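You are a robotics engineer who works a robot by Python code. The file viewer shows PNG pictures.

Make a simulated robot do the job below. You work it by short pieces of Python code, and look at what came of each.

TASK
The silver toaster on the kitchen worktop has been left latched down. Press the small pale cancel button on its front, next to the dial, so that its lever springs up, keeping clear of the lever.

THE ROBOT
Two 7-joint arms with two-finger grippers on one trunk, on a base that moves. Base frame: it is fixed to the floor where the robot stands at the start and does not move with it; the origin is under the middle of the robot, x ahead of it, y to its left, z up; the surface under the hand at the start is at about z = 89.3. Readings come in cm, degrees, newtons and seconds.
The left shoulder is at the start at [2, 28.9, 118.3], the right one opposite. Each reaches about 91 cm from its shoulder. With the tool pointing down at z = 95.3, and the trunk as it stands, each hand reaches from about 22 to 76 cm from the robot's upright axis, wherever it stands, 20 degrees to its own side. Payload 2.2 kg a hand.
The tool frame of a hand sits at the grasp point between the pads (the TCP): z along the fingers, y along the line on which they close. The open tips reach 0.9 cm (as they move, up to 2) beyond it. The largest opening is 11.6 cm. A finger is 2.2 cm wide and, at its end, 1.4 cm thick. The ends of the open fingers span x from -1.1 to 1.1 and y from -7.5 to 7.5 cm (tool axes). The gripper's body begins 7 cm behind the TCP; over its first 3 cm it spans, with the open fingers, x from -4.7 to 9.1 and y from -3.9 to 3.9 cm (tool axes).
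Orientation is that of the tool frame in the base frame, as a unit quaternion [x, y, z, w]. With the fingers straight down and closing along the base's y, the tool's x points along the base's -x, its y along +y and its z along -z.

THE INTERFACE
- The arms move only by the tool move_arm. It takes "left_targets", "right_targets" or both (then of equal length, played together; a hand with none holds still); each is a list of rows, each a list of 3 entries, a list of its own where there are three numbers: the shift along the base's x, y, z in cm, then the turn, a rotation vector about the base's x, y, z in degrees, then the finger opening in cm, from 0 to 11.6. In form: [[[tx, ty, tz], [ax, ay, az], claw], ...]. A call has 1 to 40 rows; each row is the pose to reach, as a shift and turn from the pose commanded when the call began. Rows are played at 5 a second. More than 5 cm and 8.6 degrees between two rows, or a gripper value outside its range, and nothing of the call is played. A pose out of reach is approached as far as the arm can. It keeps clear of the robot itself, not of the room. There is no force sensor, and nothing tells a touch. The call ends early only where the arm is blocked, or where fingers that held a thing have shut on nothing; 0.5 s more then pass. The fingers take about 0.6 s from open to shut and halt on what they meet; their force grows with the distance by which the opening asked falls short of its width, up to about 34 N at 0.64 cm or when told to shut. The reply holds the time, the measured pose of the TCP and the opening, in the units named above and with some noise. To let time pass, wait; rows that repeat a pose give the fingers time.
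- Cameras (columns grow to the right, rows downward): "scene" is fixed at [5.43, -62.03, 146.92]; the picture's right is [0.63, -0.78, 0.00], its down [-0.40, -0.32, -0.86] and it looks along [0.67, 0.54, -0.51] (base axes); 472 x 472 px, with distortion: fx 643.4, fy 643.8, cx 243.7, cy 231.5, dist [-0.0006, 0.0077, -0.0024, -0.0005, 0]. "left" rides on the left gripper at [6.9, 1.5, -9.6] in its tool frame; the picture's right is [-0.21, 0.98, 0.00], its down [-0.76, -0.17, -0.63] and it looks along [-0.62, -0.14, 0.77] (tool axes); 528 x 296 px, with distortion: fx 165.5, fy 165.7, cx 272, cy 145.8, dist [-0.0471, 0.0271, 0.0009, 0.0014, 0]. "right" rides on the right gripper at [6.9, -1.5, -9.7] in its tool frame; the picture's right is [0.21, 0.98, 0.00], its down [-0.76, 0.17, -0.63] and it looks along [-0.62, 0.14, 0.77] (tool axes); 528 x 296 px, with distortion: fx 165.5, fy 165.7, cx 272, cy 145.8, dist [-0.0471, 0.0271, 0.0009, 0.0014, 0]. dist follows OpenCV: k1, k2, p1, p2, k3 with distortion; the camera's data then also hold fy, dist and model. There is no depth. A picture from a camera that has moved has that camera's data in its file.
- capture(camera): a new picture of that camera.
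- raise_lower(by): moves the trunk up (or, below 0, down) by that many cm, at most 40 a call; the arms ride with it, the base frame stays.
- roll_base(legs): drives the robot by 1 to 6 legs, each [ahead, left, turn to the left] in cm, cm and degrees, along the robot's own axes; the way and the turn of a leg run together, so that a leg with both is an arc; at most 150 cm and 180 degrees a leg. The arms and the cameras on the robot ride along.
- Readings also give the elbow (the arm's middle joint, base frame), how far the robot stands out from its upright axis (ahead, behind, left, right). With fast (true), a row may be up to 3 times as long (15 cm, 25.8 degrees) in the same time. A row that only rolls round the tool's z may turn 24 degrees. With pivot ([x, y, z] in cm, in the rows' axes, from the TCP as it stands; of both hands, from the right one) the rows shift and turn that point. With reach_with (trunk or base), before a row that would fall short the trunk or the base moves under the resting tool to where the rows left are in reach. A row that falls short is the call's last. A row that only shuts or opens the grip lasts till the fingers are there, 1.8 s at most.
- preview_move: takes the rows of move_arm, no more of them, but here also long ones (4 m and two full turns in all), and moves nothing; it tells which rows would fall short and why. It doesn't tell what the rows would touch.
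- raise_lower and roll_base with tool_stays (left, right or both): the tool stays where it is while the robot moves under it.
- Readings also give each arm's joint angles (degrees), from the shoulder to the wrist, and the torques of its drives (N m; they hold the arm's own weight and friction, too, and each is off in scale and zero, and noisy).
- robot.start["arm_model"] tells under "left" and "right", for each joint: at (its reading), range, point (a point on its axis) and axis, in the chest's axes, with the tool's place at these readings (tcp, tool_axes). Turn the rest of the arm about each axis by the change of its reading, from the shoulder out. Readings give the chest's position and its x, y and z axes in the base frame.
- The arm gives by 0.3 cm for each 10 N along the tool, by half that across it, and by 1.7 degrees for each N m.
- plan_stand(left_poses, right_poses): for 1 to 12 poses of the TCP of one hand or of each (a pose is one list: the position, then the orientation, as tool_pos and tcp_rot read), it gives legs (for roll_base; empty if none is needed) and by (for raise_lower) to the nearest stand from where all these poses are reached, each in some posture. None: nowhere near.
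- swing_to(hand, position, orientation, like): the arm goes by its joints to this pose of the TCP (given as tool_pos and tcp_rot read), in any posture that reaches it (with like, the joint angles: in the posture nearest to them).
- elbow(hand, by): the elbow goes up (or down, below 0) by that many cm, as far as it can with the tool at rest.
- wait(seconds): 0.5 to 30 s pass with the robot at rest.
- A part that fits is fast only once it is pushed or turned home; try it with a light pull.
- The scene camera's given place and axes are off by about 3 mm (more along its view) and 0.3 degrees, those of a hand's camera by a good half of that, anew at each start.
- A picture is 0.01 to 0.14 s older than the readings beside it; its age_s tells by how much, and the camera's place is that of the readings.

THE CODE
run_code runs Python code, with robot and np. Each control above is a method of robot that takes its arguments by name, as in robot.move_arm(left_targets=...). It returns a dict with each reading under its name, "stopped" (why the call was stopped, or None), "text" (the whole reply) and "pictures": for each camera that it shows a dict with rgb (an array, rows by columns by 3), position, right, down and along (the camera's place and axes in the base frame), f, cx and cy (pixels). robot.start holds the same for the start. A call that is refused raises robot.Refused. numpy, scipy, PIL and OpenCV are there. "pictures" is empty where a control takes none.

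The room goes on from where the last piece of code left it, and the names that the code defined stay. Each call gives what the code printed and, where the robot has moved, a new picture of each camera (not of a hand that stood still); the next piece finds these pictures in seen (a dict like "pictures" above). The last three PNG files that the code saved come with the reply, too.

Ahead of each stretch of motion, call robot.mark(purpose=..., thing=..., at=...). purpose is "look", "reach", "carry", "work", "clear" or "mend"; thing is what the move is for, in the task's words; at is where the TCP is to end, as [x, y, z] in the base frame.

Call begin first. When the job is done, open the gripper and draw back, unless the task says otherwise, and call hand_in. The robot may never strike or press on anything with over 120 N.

Request:
begin()

```text
The code runs in /workdir/runs/start0.
t: 0.0
left_tool_pos: [47.43, -1.8, 119.14]
left_tcp_rot: [-0.001, 1.0, 0.0, 0.0]
left_opening: 11.45
left_joint angles: [147.6, -8.6, 42.2, 77.9, -16.3, -72.6, 45.5]
left_joint torques: [20.36, 8.62, 1.34, -6.48, 0.17, 0.21, 0.14]
left_elbow: [23.19, 21.63, 147.12]
right_tool_pos: [45.26, -47.56, 113.15]
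right_tcp_rot: [0.0, 1.0, 0.001, -0.001]
right_opening: 11.42
right_joint angles: [135.7, -19.4, -58.1, 101.5, -131.0, 72.6, 116.9]
right_joint torques: [21.72, -1.38, -5.39, -6.49, 0.25, 0.47, -0.11]
right_elbow: [27.71, -19.56, 142.6]
trunk travel left (down, up): [-32.6, 16.4]
robot x, y, heading: [0.3, -0.29, 0.1]
stands out: [52.8, 27.6, 35.2, 55.1]
chest position: [0.41, -0.18, 118.23]
chest axes: [[1.0, 0.0, -0.004], [0.0, 1.0, 0.0017], [0.004, -0.0017, 1.0]]
at 0 s; pictures: scene, right, left
```

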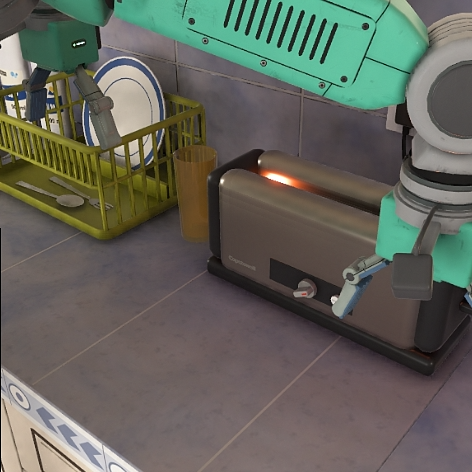

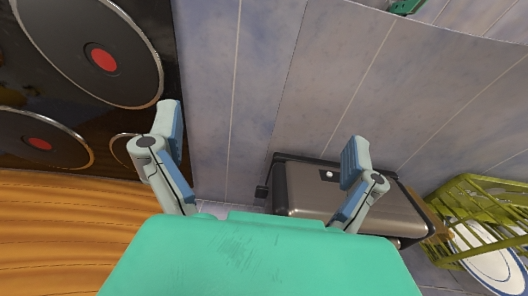

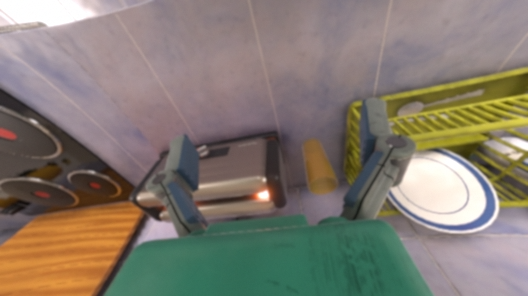

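```python
from PIL import Image
import cv2
P=robot.start['pictures']
for k,p in P.items():
    print(k,{a:b for a,b in p.items() if a!='rgb'})
def crop(p,box,s,name):
    im=Image.fromarray(np.array(p['rgb']).astype(np.uint8)).crop(box)
    im=im.resize((im.width*s,im.height*s),Image.BICUBIC); im.save(name)
crop(P['scene'],(250,230,400,350),7,'a.png')
crop(P['right'],(240,130,440,260),6,'b.png')
crop(P['left'],(120,115,300,235),6,'c.png')
print(robot.start['arm_model'])
```

```text
scene {'position': array([  5.43, -62.03, 146.92]), 'right': array([ 0.632, -0.775,  0.   ]), 'down': array([-0.3971, -0.3238, -0.8588]), 'along': array([ 0.6655,  0.5427, -0.5124]), 'f': 643.4, 'cx': 243.7, 'cy': 231.5, 'fy': 643.8, 'dist': array([-0.0006,  0.0077, -0.0024, -0.0005,  0.    ]), 'model': 'radial', 'age_s': 0.106}
right {'position': array([ 38.52, -49.04, 122.74]), 'right': array([-2.141e-01,  9.768e-01,  9.000e-04]), 'down': array([0.7572, 0.1655, 0.6318]), 'along': array([ 0.617 ,  0.136 , -0.7751]), 'f': 165.5, 'cx': 272.0, 'cy': 145.8, 'fy': 165.7, 'dist': array([-0.0471,  0.0271,  0.0009,  0.0014,  0.    ]), 'model': 'radial', 'age_s': 0.079}
left {'position': array([ 40.45,  -0.46, 128.85]), 'right': array([ 2.143e-01,  9.768e-01, -9.000e-04]), 'down': array([ 0.7571, -0.1655,  0.6321]), 'along': array([ 0.6172, -0.1361, -0.7749]), 'f': 165.5, 'cx': 272.0, 'cy': 145.8, 'fy': 165.7, 'dist': array([-0.0471,  0.0271,  0.0009,  0.0014,  0.    ]), 'model': 'radial', 'age_s': 0.095}
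{'left': {'at': [147.63, -8.55, 42.22, 77.89, -16.35, -72.62, 45.52], 'range': [[-66.0, 170.0], [-23.0, 147.0], [-147.0, 147.0], [2.0, 144.0], [-164.0, 164.0], [-115.0, 115.0], [-172.0, 172.0]], 'point': [[1.52, 21.76, 0.07], [1.52, 29.05, 0.06], [7.27, 27.45, 9.21], [22.47, 21.61, 29.06], [30.92, 14.27, 28.8], [46.26, -1.3, 22.15], [46.31, -1.31, 16.65]], 'axis': [[0.0, -1.0, 0.0017], [-0.8467, 0.0009, 0.532], [-0.5261, 0.1473, -0.8376], [0.6276, 0.7319, -0.2655], [-0.6715, 0.6814, 0.2911], [-0.7131, -0.7011, -0.004], [-0.0084, 0.0029, 1.0]], 'slides': [False, False, False, False, False, False, False], 'tcp': [46.44, -1.36, 1.39], 'tool_axes': [[-1.0, -0.0005, -0.0084], [-0.0005, 1.0, -0.0029], [0.0084, -0.0029, -1.0]]}, 'right': {'at': [135.68, -19.42, -58.13, 101.49, -130.99, 72.55, 116.89], 'range': [[-66.0, 170.0], [-23.0, 147.0], [-147.0, 147.0], [2.0, 144.0], [-164.0, 164.0], [-115.0, 115.0], [-172.0, 172.0]], 'point': [[1.52, -21.37, 0.15], [1.52, -28.66, 0.16], [8.69, -25.02, 7.55], [27.21, -19.02, 24.28], [34.24, -27.66, 23.09], [44.14, -47.12, 16.35], [44.18, -47.13, 10.85]], 'axis': [[0.0, -1.0, 0.0017], [0.7183, -0.0012, -0.6958], [0.6562, 0.3336, 0.6768], [0.4879, 0.4967, -0.7178], [0.4334, -0.8516, -0.2948], [0.892, 0.4521, 0.0053], [0.0071, -0.0023, -1.0]], 'slides': [False, False, False, False, False, False, False], 'tcp': [44.29, -47.16, -4.41], 'tool_axes': [[-1.0, 0.0003, -0.0071], [0.0003, 1.0, -0.0023], [0.0071, -0.0023, -1.0]]}}
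at 0 s; pictures: a.png, b.png, c.png
```

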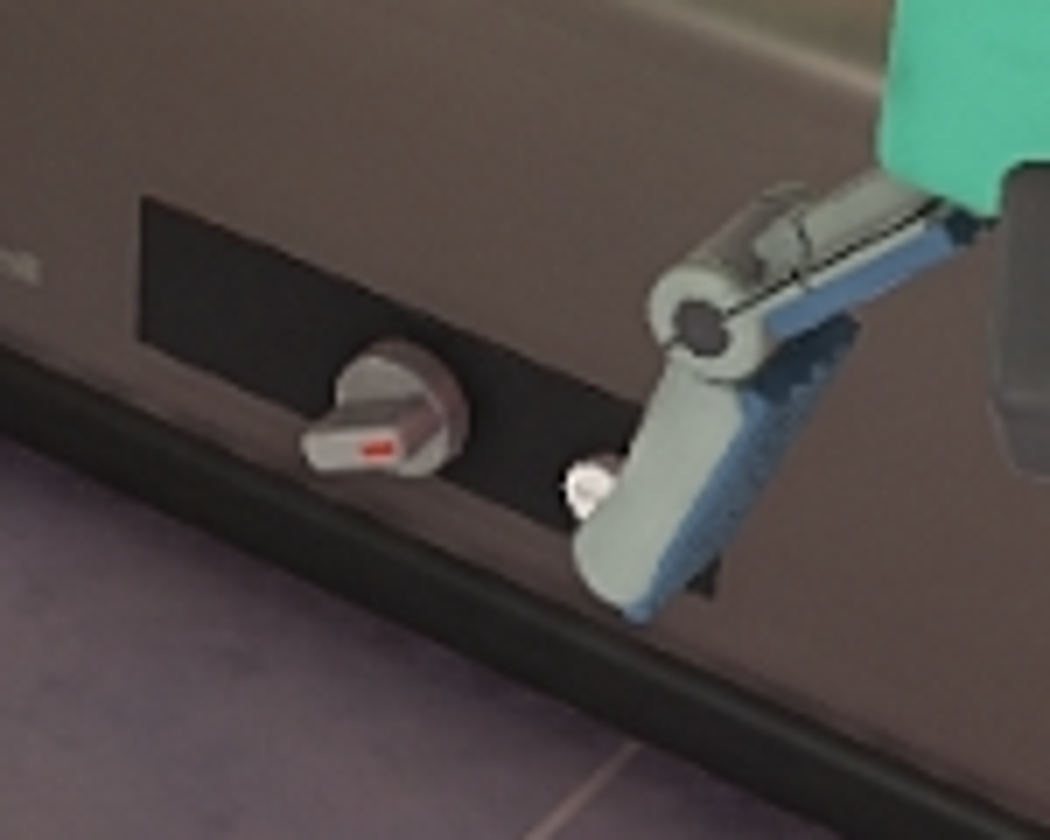

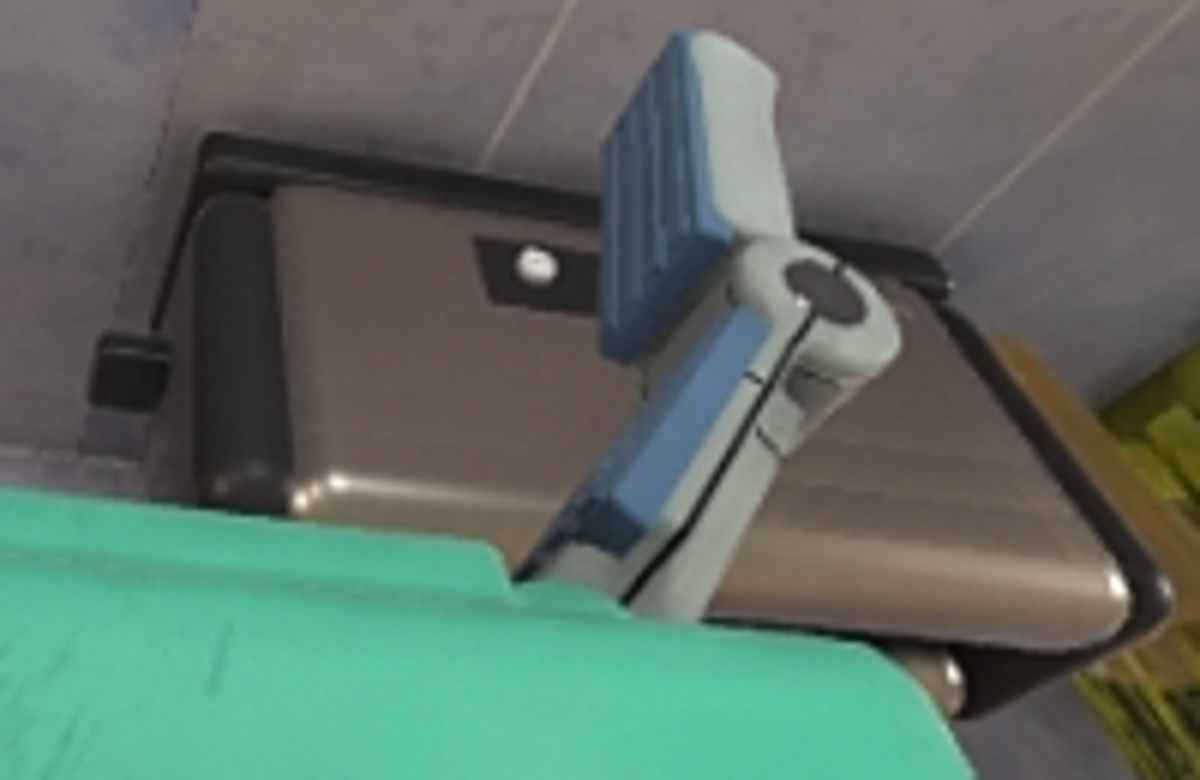

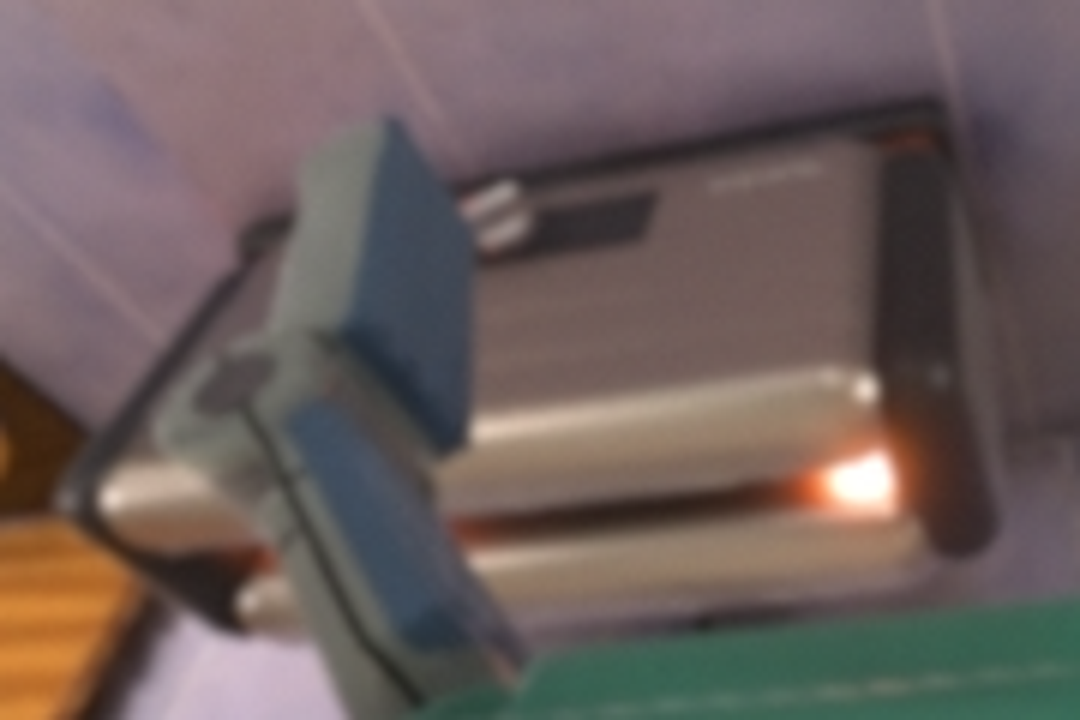

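```python
def ray(p,u,v):
    K=np.array([[p['f'],0,p['cx']],[0,p.get('fy',p['f']),p['cy']],[0,0,1]])
    xy=cv2.undistortPointsIter(np.array([[[u,v]]],float),K,np.array(p['dist']),None,None,(3,100,1e-9))[0,0]
    d=xy[0]*np.array(p['right'])+xy[1]*np.array(p['down'])+np.array(p['along'])
    return np.array(p['position'],float),d/np.linalg.norm(d)
def proj(p,X):
    K=np.array([[p['f'],0,p['cx']],[0,p.get('fy',p['f']),p['cy']],[0,0,1]])
    d=np.atleast_2d(np.array(X,float))-p['position']
    c=np.stack([d@p['right'],d@p['down'],d@p['along']],1)
    return cv2.projectPoints(c,np.zeros(3),np.zeros(3),K,np.array(p['dist']))[0][:,0]
def tri(rs):
    A=np.zeros((3,3));b=np.zeros(3)
    for o,d in rs:
        M=np.eye(3)-np.outer(d,d);A+=M;b+=M@o
    X=np.linalg.solve(A,b)
    return X,[np.linalg.norm(np.cross(X-o,d)) for o,d in rs]
def onz(p,u,v,z):
    o,d=ray(p,u,v);return o+d*(z-o[2])/d[2]
S,Rr,L=P['scene'],P['right'],P['left']
print('button',tri([ray(S,250+590/7-.5,230+491/7-.5),ray(Rr,240+537/6-.5,130+262/6-.5)]))
print('panel corner low right',tri([ray(S,250+715/7-.5,230+600/7-.5),ray(Rr,240+472/6-.5,130+236/6-.5)]))
print('panel corner low left',tri([ray(S,250+138/7-.5,230+337/7-.5),ray(L,120+660/6-.5,115+192/6-.5)]))
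print('panel corner up left',tri([ray(S,250+143/7-.5,230+195/7-.5),ray(L,120+645/6-.5,115+237/6-.5)]))
print('dial',tri([ray(S,250+352/7-.5,230+450/7-.5),ray(L,120+490/6-.5,115+198/6-.5)]))
for uv in [(208,271),(430,376),(300,315)]: print(onz(S,*uv,89.3))
for uv in [(240+210/6,130+133/6),(240+590/6,130+195/6),(240+930/6,130+250/6)]: print(onz(Rr,*uv,89.3))
for uv in [(120+250/6,115+228/6),(120+930/6,115+98/6)]: print(onz(L,*uv,89.3))
crop(P['scene'],(172,130,472,400),4,'a.png')
```

```text
button (array([ 66.99138265, -27.58161337,  94.48107477]), [np.float64(0.2675838595690468), np.float64(0.2675838595690514)])
panel corner low right (array([ 66.41604005, -30.74829828,  93.93414465]), [np.float64(0.13708301478872637), np.float64(0.13708301478873508)])
panel corner low left (array([ 65.47625608, -17.65304684,  94.77484396]), [np.float64(0.06984219943368364), np.float64(0.06984219943365705)])
panel corner up left (array([ 65.42504417, -17.61990738,  98.057812  ]), [np.float64(0.2200646973932316), np.float64(0.22006469739325804)])
dial (array([ 63.22146475, -24.32848771,  96.2612162 ]), [np.float64(0.15866176380476615), np.float64(0.15866176380475727)])
[67.22344238 -4.33710175 89.3       ]
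[ 67.43629769 -42.01975938  89.3       ]
[ 67.24002127 -22.0618139   89.3       ]
[ 67.12316711 -41.91107949  89.3       ]
[ 67.09544056 -23.33373433  89.3       ]
[67.03498133 -4.4659228  89.3       ]
[ 67.18974905 -43.21115517  89.3       ]
[66.88931281 -5.41194515 89.3       ]
at 0 s; pictures: a.png
```

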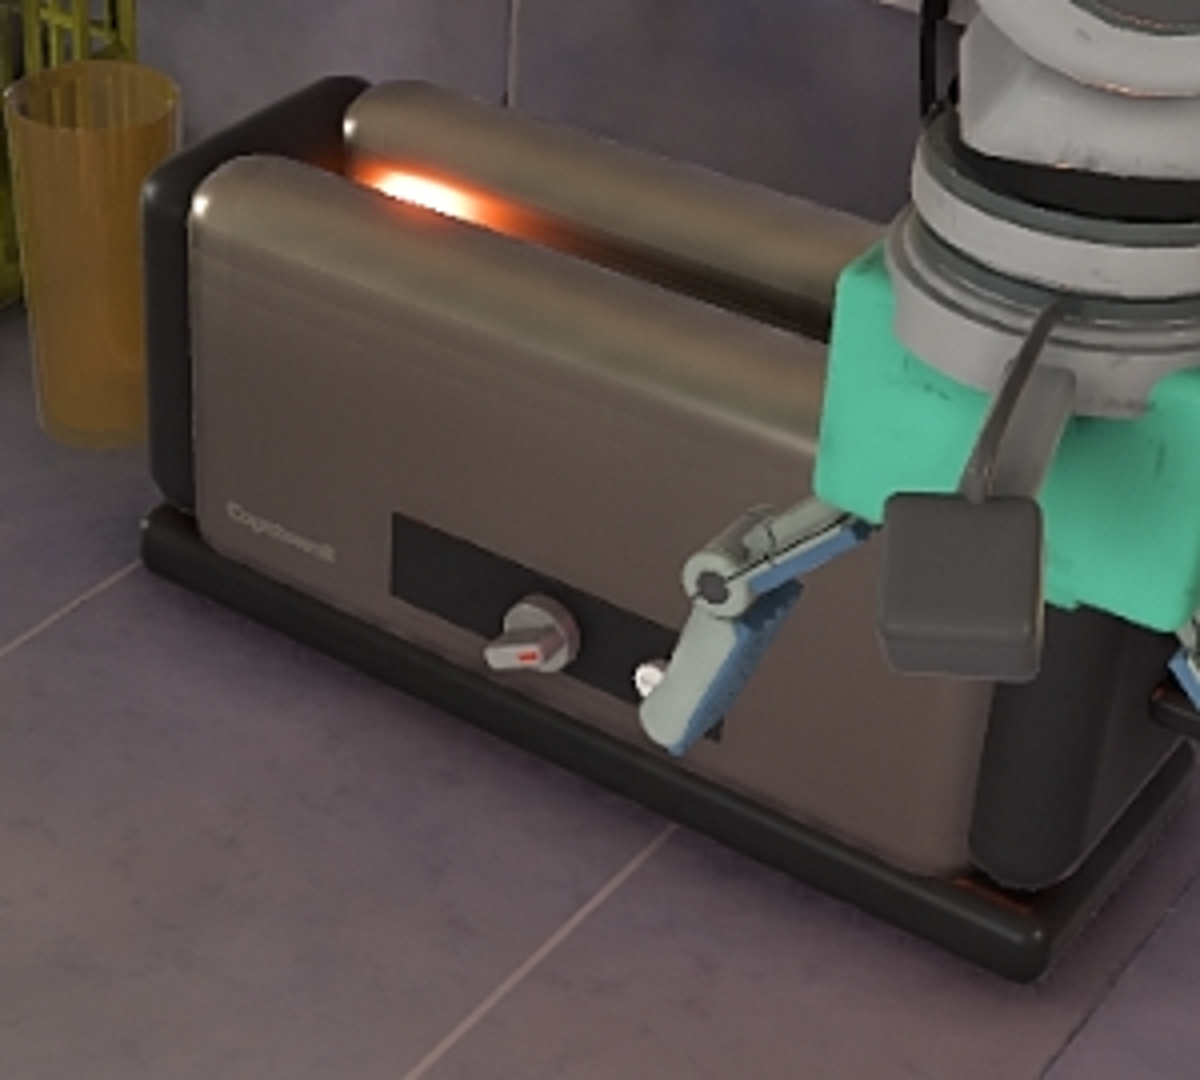

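```python
from scipy.spatial.transform import Rotation as Ro
def onx(p,u,v,x):
    o,d=ray(p,u,v);return o+d*(x-o[0])/d[0]
for x in (64.5,65,65.5,66):
    print(onx(S,250+590/7-.5,230+491/7-.5,x),onx(Rr,240+537/6-.5,130+262/6-.5,x))
p0=np.array(robot.start['right_tool_pos'])
pre=np.array([57.5,-28.8,99.8]); fin=np.array([63.5,-28.8,96.5])
r=robot.preview_move(right_targets=[[list(pre-p0),[0,-55,0],0],[list(fin-p0),[0,-55,0],0]])
print(r['text'])
```

```text
[ 64.5        -28.8609873   96.85577299] [ 64.5        -29.55526683  96.70292598]
[ 65.         -28.58022708  96.43200266] [ 65.         -29.18027196  96.20182756]
[ 65.5        -28.29946686  96.00823233] [ 65.5        -28.8052771   95.70072914]
[ 66.         -28.01870664  95.584462  ] [ 66.         -28.43028223  95.19963072]
every row is in reach
at 0 s; pictures: scene
```

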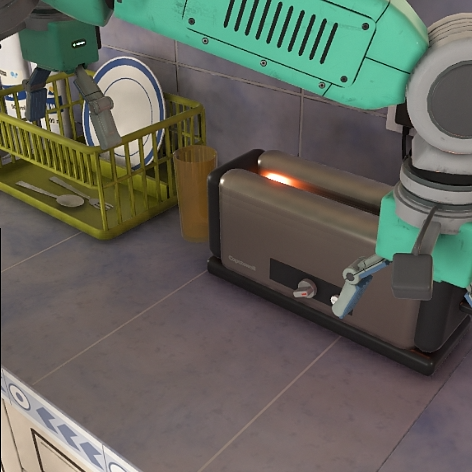

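```python
def ease(n): 
    t=np.arange(1,n+1)/n; return 0.5-0.5*np.cos(np.pi*t)
pre=np.array([58.0,-28.9,99.3])
robot.mark(purpose="reach",thing="cancel button of the toaster",at=list(pre))
rows=[[list((pre-p0)*s),[0,-55*s,0],float(11.4*max(0,1-s*1.25))] for s in ease(13)]
r=robot.move_arm(right_targets=rows)
print(r['text'])
Q=r['pictures']; print(Q.keys())
S2=robot.capture(camera='scene')['pictures']['scene']
R2=robot.capture(camera='right')['pictures']['right']
L2=robot.capture(camera='left')['pictures']['left']
crop(S2,(230,220,380,340),7,'a.png')
crop(R2,(200,90,360,220),7,'b.png')
crop(L2,(120,95,300,215),6,'c.png')
```

```text
t: 4.8
left_tool_pos: [47.4, -1.8, 119.16]
left_tcp_rot: [-0.001, 1.0, 0.001, 0.0]
left_opening: 11.45
left_joint angles: [147.6, -8.7, 42.2, 77.7, -16.3, -72.8, 45.5]
left_joint torques: [20.3, 9.04, 1.54, -6.54, 0.18, 0.26, 0.08]
left_elbow: [23.17, 21.22, 147.1]
right_tool_pos: [57.58, -28.78, 99.56]
right_tcp_rot: [0.001, 0.889, 0.001, 0.459]
right_opening: 0.0
right_joint angles: [138.2, -7.5, -4.6, 123.4, -5.8, 40.3, 12.5]
right_joint torques: [22.27, 1.29, -0.3, -4.71, 0.37, 1.86, -0.13]
right_elbow: [28.41, -24.36, 143.44]
right joints allow a turn about the tool's z of: [300.0, -30.0]
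trunk travel left (down, up): [-32.6, 16.4]
robot x, y, heading: [0.3, -0.29, 0.1]
stands out: [60.0, 27.6, 35.3, 35.4]
chest position: [0.41, -0.17, 118.2]
chest axes: [[1.0, 0.0, -0.0039], [0.0, 1.0, 0.0011], [0.0039, -0.0011, 1.0]]
dict_keys([])
at 5 s; pictures: scene, right, a.png, b.png, c.png
```

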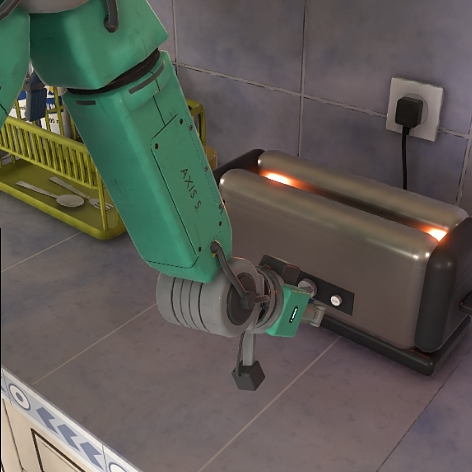

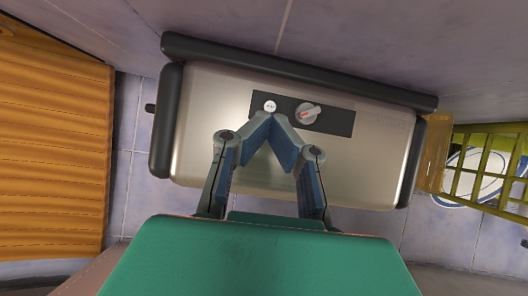

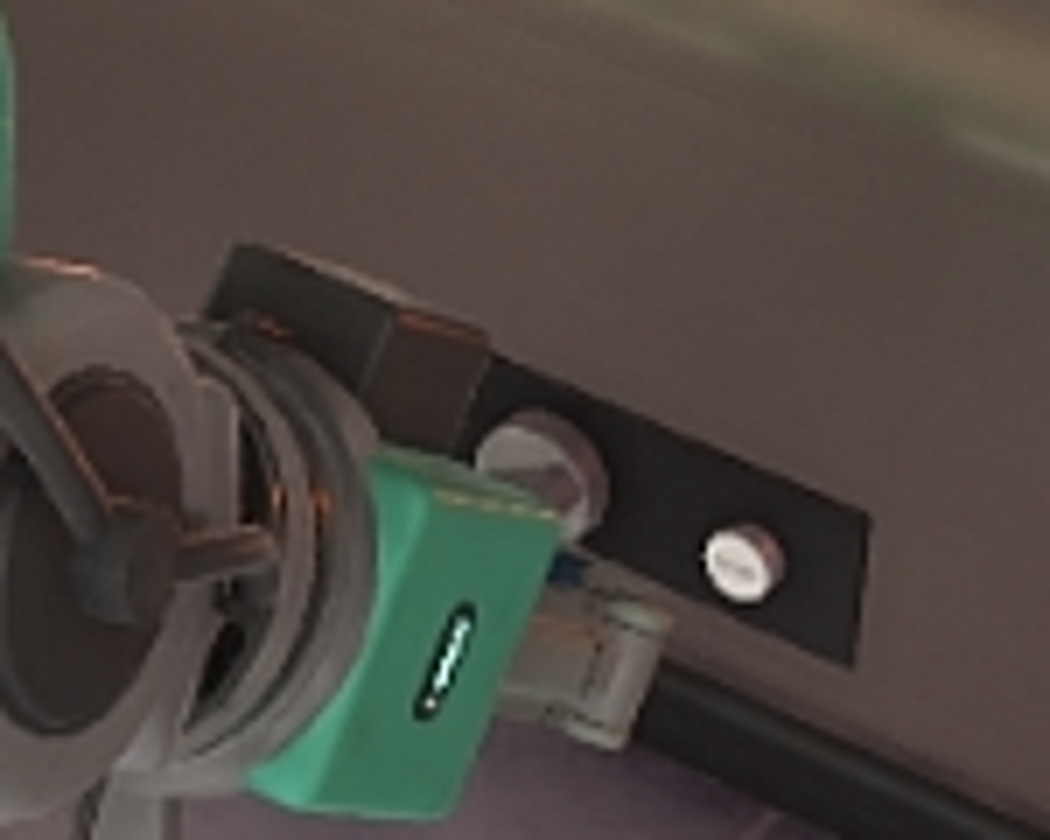

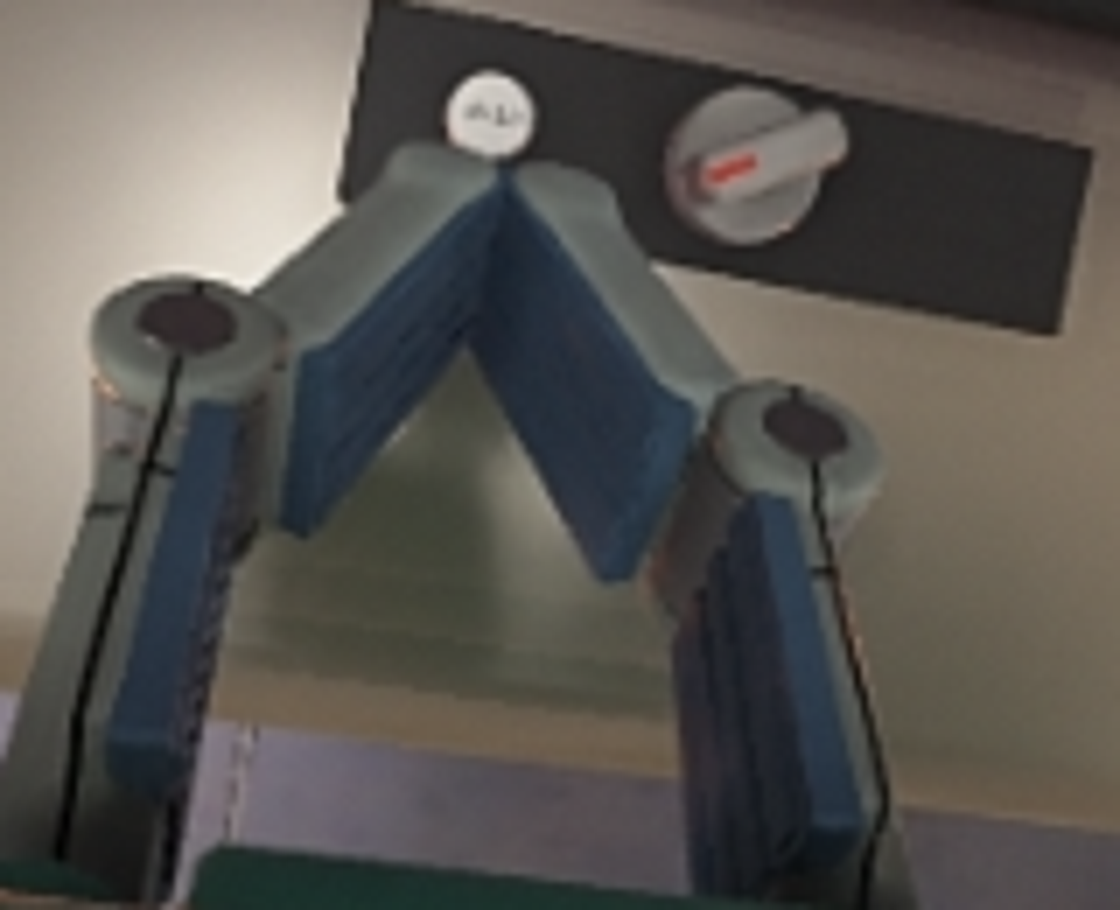

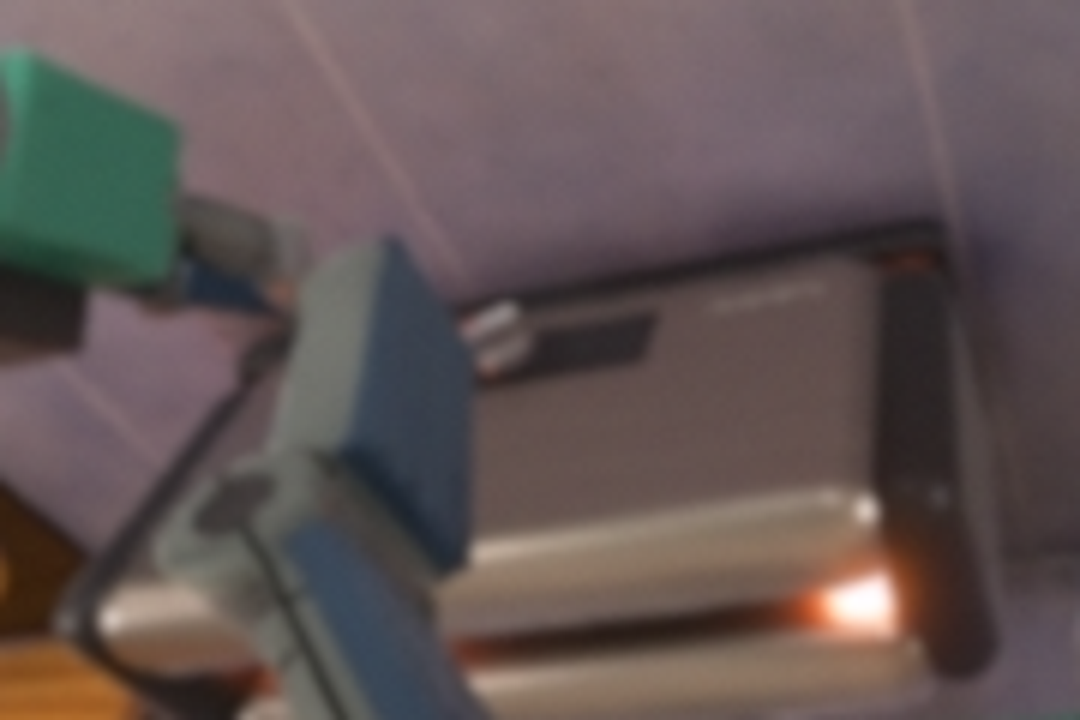

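```python
s2=lambda u,v:ray(S2,230+u/7-.5,220+v/7-.5)
r2=lambda u,v:ray(R2,200+u/7-.5,90+v/7-.5)
s1=lambda u,v:ray(S,250+u/7-.5,230+v/7-.5)
r1=lambda u,v:ray(Rr,240+u/6-.5,130+v/6-.5)
l1=lambda u,v:ray(L,120+u/6-.5,115+v/6-.5)
print({a:b for a,b in R2.items() if a!='rgb'})
print('button',tri([s2(737,566),r2(491,114)]),tri([r1(537,262),r2(491,114)]))
print('pan lr',tri([s2(853,668),r2(372,-3)]),tri([r1(472,236),r2(372,-3)]))
print('pan ur',tri([s2(872,515),r2(336,200)]),tri([r1(490,303),r2(336,200)]))
print('pan ll',tri([s1(138,337),r2(1093,150)]),tri([l1(660,192),r2(1093,150)]))
print('pan ul',tri([s1(143,195),r2(1059,336)]),tri([l1(645,237),r2(1059,336)]))
print('red',tri([s1(377,448),r2(732,168)]))
pos=np.array(r['right_tool_pos']);Rt=Ro.from_quat(r['right_tcp_rot']).as_matrix()
def ontool(rr,x):
    o,d=rr;o=Rt.T@(o-pos);d=Rt.T@d;return o+d*(x-o[0])/d[0]
for n,uv,x in [('tip near',(507,166),1.1),('pad meet near',(505,190),1.1),('far meet',(467,343),-1.1),('l outer',(400,147),1.1),('l top',(430,141),1.1),('r top',(560,161),1.1),('r outer',(608,187),1.1),('l knuckle',(187,318),1.1),('r knuckle',(805,428),1.1),('r kn out',(882,450),1.1),('r kn top',(790,379),1.1),('pad back near',(695,405),1.1),('pad back far',(627,578),-1.1),('lpad back near',(303,352),1.1),('lpad back far',(283,530),-1.1)]:
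    print(n,ontool(r2(*uv),x).round(2))
crop(R2,(240,90,320,150),14,'b.png')
```

```text
{'position': array([ 45.92, -30.32,  99.47]), 'right': array([-0.1244,  0.9774, -0.1711]), 'down': array([-0.0774,  0.1623,  0.9837]), 'along': array([0.9893, 0.1356, 0.0554]), 'f': 165.5, 'cx': 272.0, 'cy': 145.8, 'fy': 165.7, 'dist': array([-0.0471,  0.0271,  0.0009,  0.0014,  0.    ]), 'model': 'radial', 'age_s': 0.089}
button (array([ 65.30060539, -28.65430256,  96.06939823]), [np.float64(0.10806844010505866), np.float64(0.10806844010506968)]) (array([ 65.35774747, -28.82651478,  95.9218786 ]), [np.float64(0.11572991869143952), np.float64(0.1157299186914555)])
pan lr (array([ 65.89627232, -30.93777839,  94.43088219]), [np.float64(0.09907179948118011), np.float64(0.09907179948119901)]) (array([ 66.0225869 , -31.05997746,  94.28653219]), [np.float64(0.06041052179674683), np.float64(0.06041052179673889)])
pan ur (array([ 66.01880391, -30.9493076 ,  97.88291296]), [np.float64(0.12070512711881773), np.float64(0.12070512711882088)]) (array([ 66.08771531, -31.08405042,  97.77346317]), [np.float64(0.046900203105641386), np.float64(0.04690020310563065)])
pan ll (array([ 66.18720182, -17.30091144,  94.27671634]), [np.float64(0.09743948013452286), np.float64(0.0974394801345367)]) (array([ 65.63420456, -17.77839785,  94.42723328]), [np.float64(0.01259608195033669), np.float64(0.012596081950325562)])
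pan ul (array([ 66.08083028, -17.37199312,  97.82093464]), [np.float64(0.06157681779706388), np.float64(0.06157681779704923)]) (array([ 65.46882835, -17.74246604,  97.79071462]), [np.float64(0.10667617824477697), np.float64(0.10667617824476407)])
red (array([ 63.53437083, -24.91980313,  96.46201755]), [np.float64(0.1296319432169198), np.float64(0.1296319432169049)])
tip near [ 1.1  -0.29  1.52]
pad meet near [ 1.1  -0.31  1.  ]
far meet [-1.1  -0.28  1.29]
l outer [ 1.1  -1.43  1.48]
l top [ 1.1  -1.12  1.75]
r top [1.1  0.3  1.87]
r outer [1.1  0.82 1.5 ]
l knuckle [ 1.1  -2.88 -2.01]
r knuckle [ 1.1   2.29 -2.06]
r kn out [ 1.1   2.96 -2.18]
r kn top [ 1.1   2.29 -1.4 ]
pad back near [ 1.1   1.32 -2.01]
pad back far [-1.1   1.37 -1.99]
lpad back near [ 1.1  -1.94 -2.19]
lpad back far [-1.1  -1.91 -2.04]
at 5 s; pictures: b.png
```

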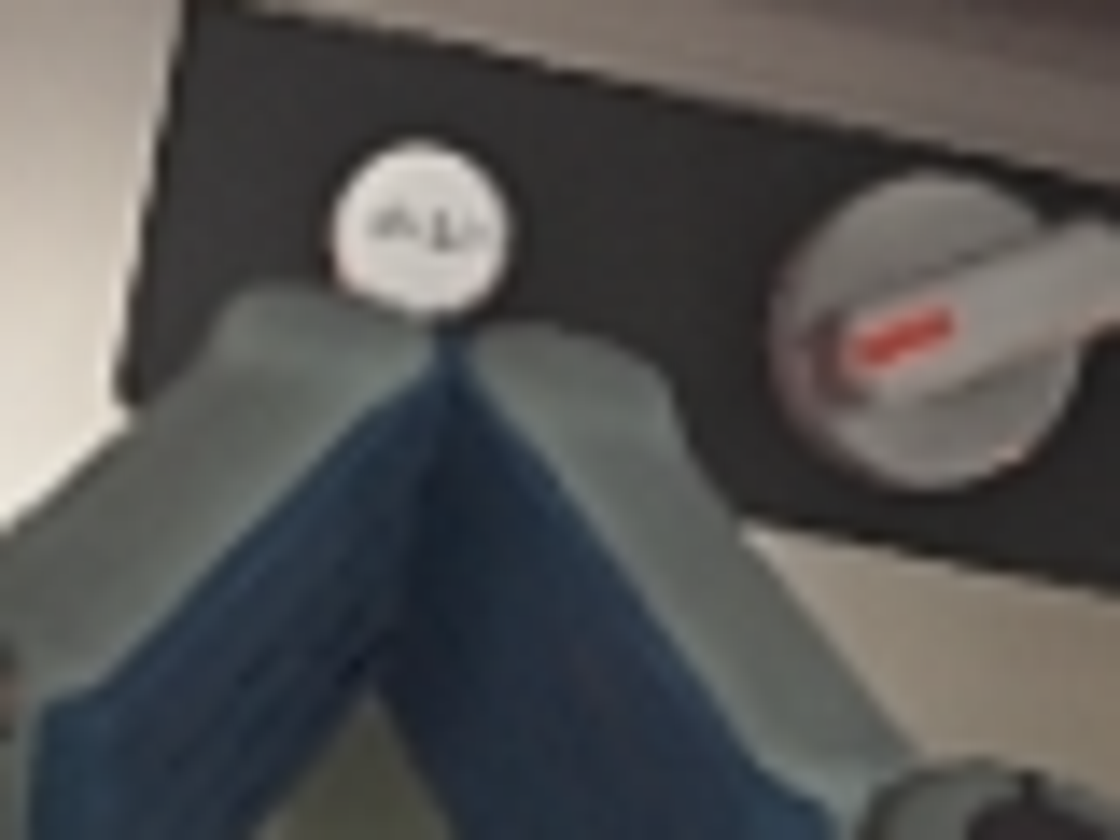

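```python
cs=[robot.capture(camera='right') for _ in range(3)]
print([c.get('right_tool_pos') for c in cs])
cur=np.mean([c['right_tool_pos'] for c in cs],0) if cs[0].get('right_tool_pos') is not None else pos
tgt=np.array([62.2,-28.75,96.15])
robot.mark(purpose="reach",thing="cancel button of the toaster",at=list(tgt))
d=tgt-cur
rows=[[[d[0]*s,d[1]*s,d[2]*(1-(1-s)**1.4)],[0,0,0],0] for s in ease(6)]
r=robot.move_arm(right_targets=rows)
print(r['text'])
S3=robot.capture(camera='scene')['pictures']['scene']
c3=robot.capture(camera='right');R3=c3['pictures']['right']
print(c3.get('right_tool_pos'))
crop(S3,(260,240,410,360),7,'a.png')
crop(R3,(200,90,360,220),7,'b.png')
```

```text
[None, None, None]
t: 6.3
left_tool_pos: [47.42, -1.8, 119.15]
left_tcp_rot: [-0.001, 1.0, 0.001, 0.0]
left_opening: 11.45
left_joint angles: [147.7, -8.6, 42.3, 77.8, -16.3, -72.8, 45.6]
left_joint torques: [20.68, 8.94, 1.52, -6.62, 0.15, 0.2, 0.12]
left_elbow: [23.27, 21.25, 146.89]
right_tool_pos: [62.4, -28.77, 96.21]
right_tcp_rot: [0.001, 0.889, 0.001, 0.459]
right_opening: 0.0
right_joint angles: [130.1, -7.1, -5.0, 112.6, -5.1, 37.4, 12.3]
right_joint torques: [25.32, 0.54, -1.1, -4.81, 0.44, 1.95, -0.14]
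right_elbow: [31.73, -24.6, 139.24]
right joints allow a turn about the tool's z of: [310.0, -40.0]
trunk travel left (down, up): [-32.6, 16.4]
robot x, y, heading: [0.3, -0.29, 0.1]
stands out: [64.8, 27.6, 35.2, 35.4]
chest position: [0.46, -0.18, 118.2]
chest axes: [[1.0, 0.0, -0.0043], [0.0, 1.0, 0.0013], [0.0043, -0.0013, 1.0]]
None
at 6 s; pictures: scene, right, a.png, b.png
```

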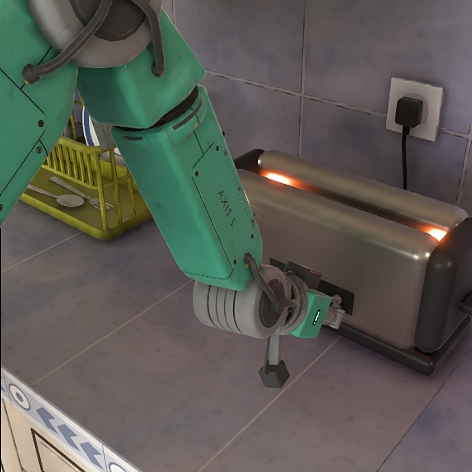

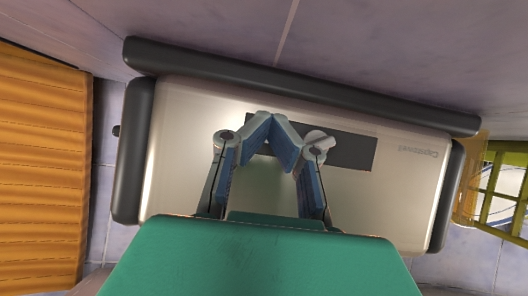

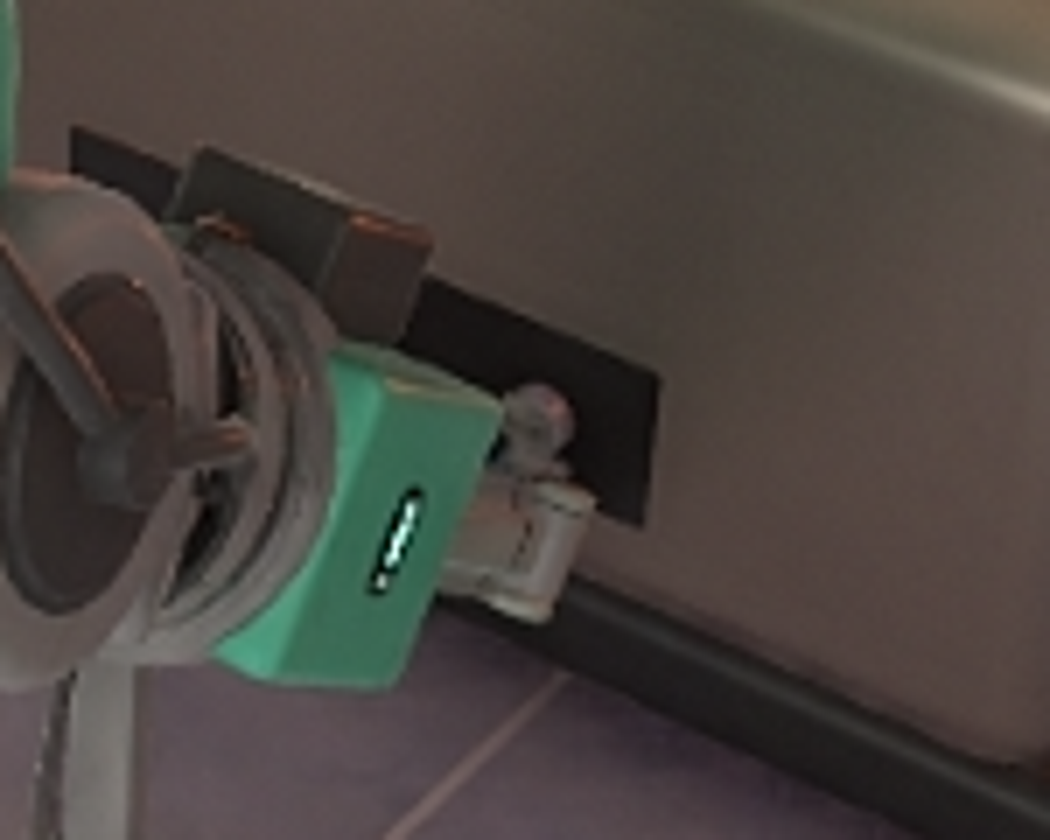

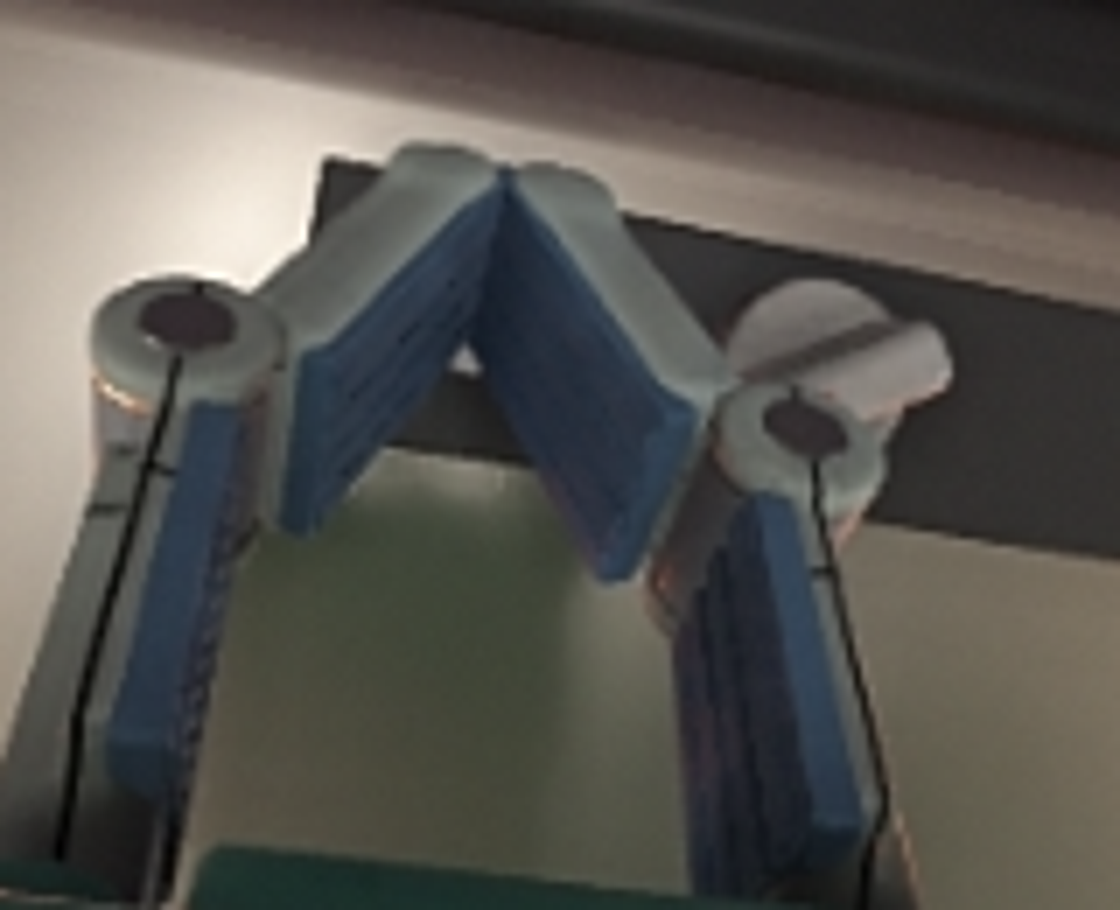

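```python
robot.mark(purpose="work",thing="cancel button of the toaster",at=[63.85,-28.8,96.2])
rows=[[[x,-0.03,0],[0,0,0],0] for x in (0.4,0.85,1.2,1.45)]
r=robot.move_arm(right_targets=rows)
print(r['text'])
S4=robot.capture(camera='scene')['pictures']['scene']
R4=robot.capture(camera='right')['pictures']['right']
crop(S4,(260,240,410,360),7,'a.png')
crop(R4,(200,90,360,220),7,'b.png')
```

```text
t: 7.5
left_tool_pos: [47.29, -1.63, 119.2]
left_tcp_rot: [-0.001, 1.0, 0.001, 0.0]
left_opening: 11.45
left_joint angles: [147.5, -8.7, 42.2, 77.6, -16.3, -72.9, 45.5]
left_joint torques: [20.01, 8.23, 1.49, -6.62, 0.15, 0.15, 0.08]
left_elbow: [23.14, 21.21, 147.42]
right_tool_pos: [63.36, -28.73, 96.16]
right_tcp_rot: [0.001, 0.889, 0.001, 0.459]
right_opening: 0.0
right_joint angles: [129.3, -6.6, -5.0, 110.1, -5.6, 35.6, 12.3]
right_joint torques: [25.94, 1.91, -1.36, -10.06, 0.48, 2.6, -0.14]
right_elbow: [32.27, -24.78, 138.9]
right joints allow a turn about the tool's z of: [310.0, -40.0]
trunk travel left (down, up): [-32.6, 16.4]
robot x, y, heading: [0.28, -0.29, 0.1]
stands out: [65.8, 27.5, 35.3, 35.3]
chest position: [0.24, -0.15, 118.18]
chest axes: [[1.0, -0.0001, -0.0029], [0.0001, 1.0, 0.001], [0.0029, -0.001, 1.0]]
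at 8 s; pictures: scene, right, a.png, b.png
```

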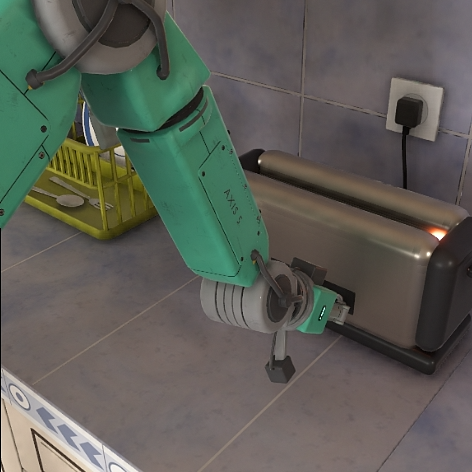

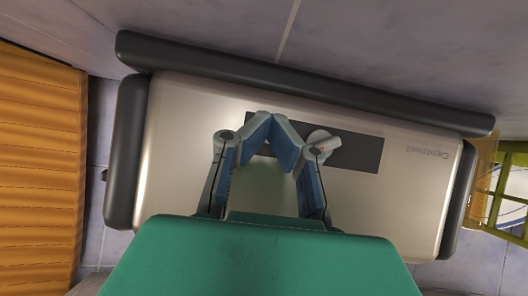

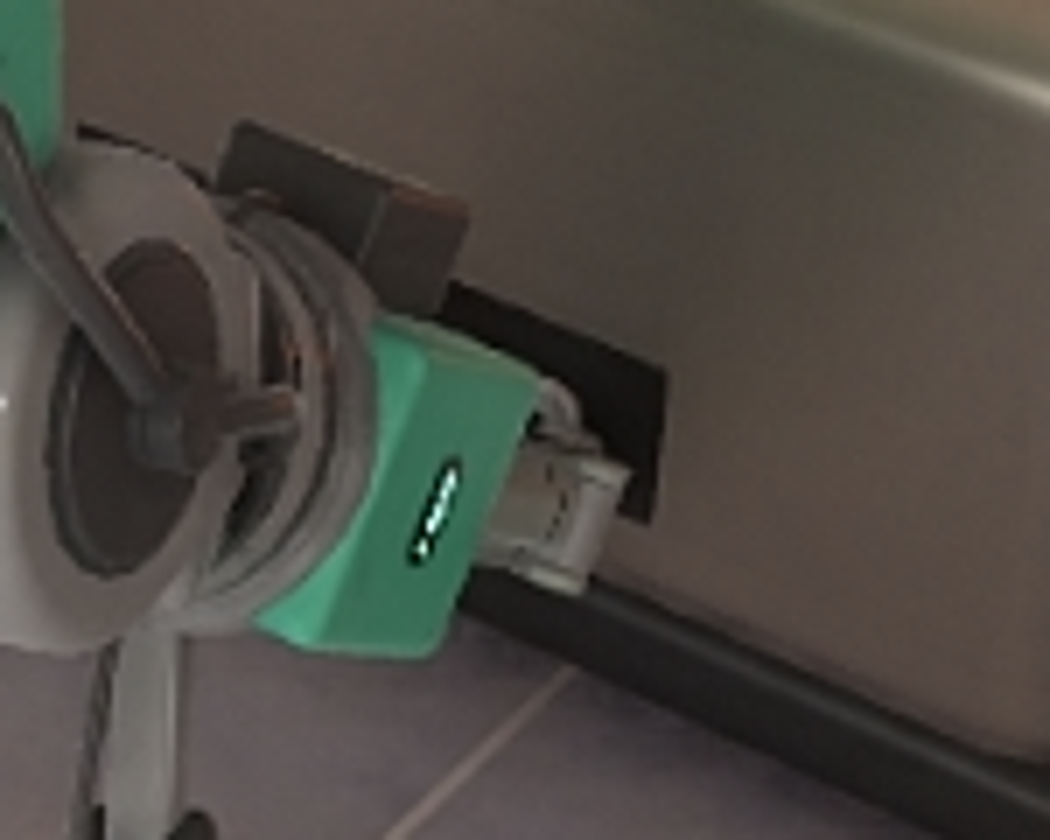

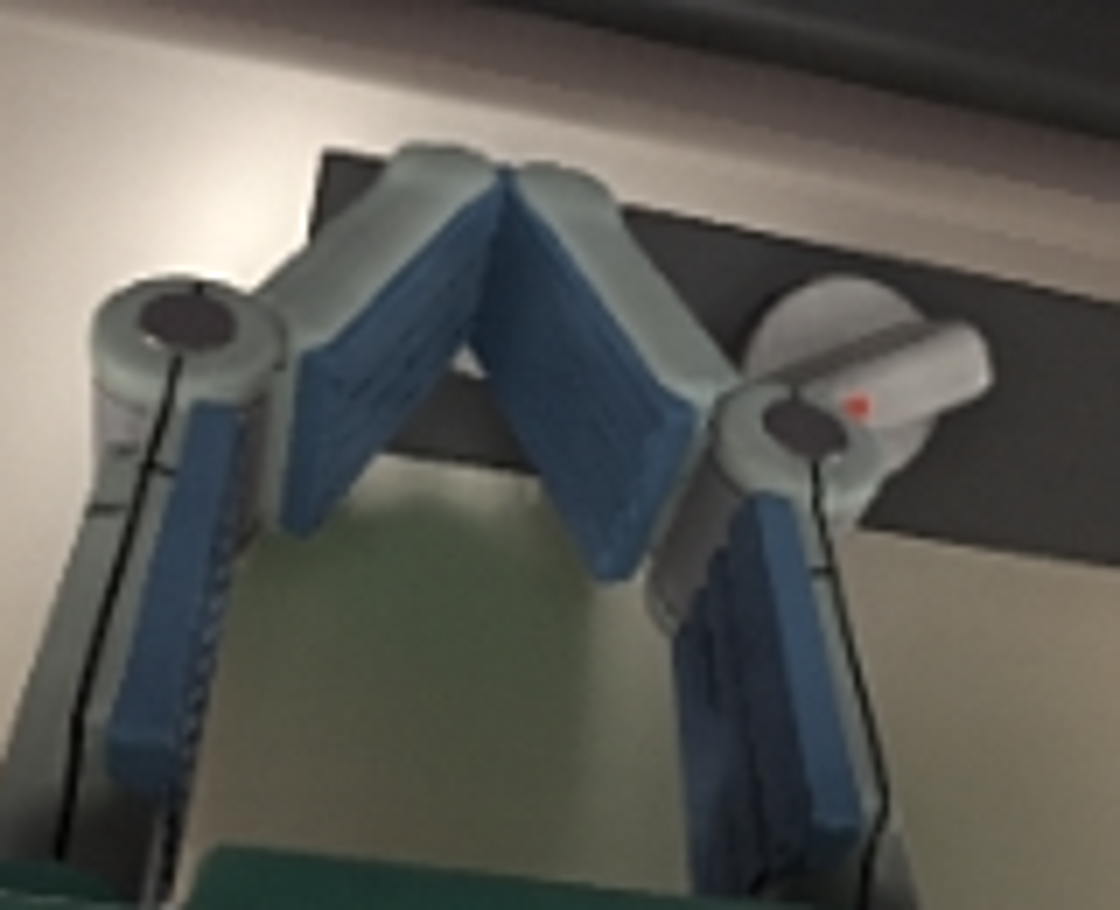

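```python
robot.mark(purpose="clear",thing="cancel button of the toaster",at=[53.3,-28.8,101.7])
pts=[(-0.8,0,0),(-2.4,0.1,0),(-4.5,0.9,0),(-6.7,2.3,3.5),(-8.6,3.8,7.5),(-9.9,5.0,11.4),(-10.4,5.5,11.4)]
r=robot.move_arm(right_targets=[[[x,0,z],[0,0,0],g] for x,z,g in pts])
print(r['text'])
S5=robot.capture(camera='scene')['pictures']['scene']
R5=robot.capture(camera='right')['pictures']['right']
a=Image.fromarray(np.array(S2['rgb']).astype(np.uint8)).crop((292,180,472,390)).resize((720,840),Image.BICUBIC)
b=Image.fromarray(np.array(S5['rgb']).astype(np.uint8)).crop((292,180,472,390)).resize((720,840),Image.BICUBIC)
im=Image.new('RGB',(1440,840));im.paste(a,(0,0));im.paste(b,(720,0));im.save('a.png')
crop(R5,(130,30,430,210),4,'b.png')
```

```text
t: 9.4
left_tool_pos: [47.51, -1.8, 119.05]
left_tcp_rot: [-0.001, 1.0, 0.001, -0.001]
left_opening: 11.45
left_joint angles: [147.5, -8.7, 42.2, 77.6, -16.3, -72.9, 45.5]
left_joint torques: [20.41, 8.46, 1.35, -6.59, 0.16, 0.27, 0.13]
left_elbow: [23.14, 21.21, 147.42]
right_tool_pos: [53.45, -28.78, 101.61]
right_tcp_rot: [0.0, 0.887, 0.0, 0.461]
right_opening: 11.25
right_joint angles: [143.9, -7.9, -3.8, 132.0, -5.2, 43.4, 11.7]
right_joint torques: [20.55, 2.7, -0.43, -4.62, 0.32, 1.83, -0.2]
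right_elbow: [25.67, -24.09, 145.54]
right joints allow a turn about the tool's z of: [270.0, -20.0]
trunk travel left (down, up): [-32.6, 16.4]
robot x, y, heading: [0.29, -0.29, 0.1]
stands out: [54.9, 27.6, 35.3, 36.2]
chest position: [0.46, -0.17, 118.23]
chest axes: [[1.0, 0.0, -0.0039], [0.0, 1.0, 0.0012], [0.0039, -0.0012, 1.0]]
at 9 s; pictures: scene, right, a.png, b.png
```

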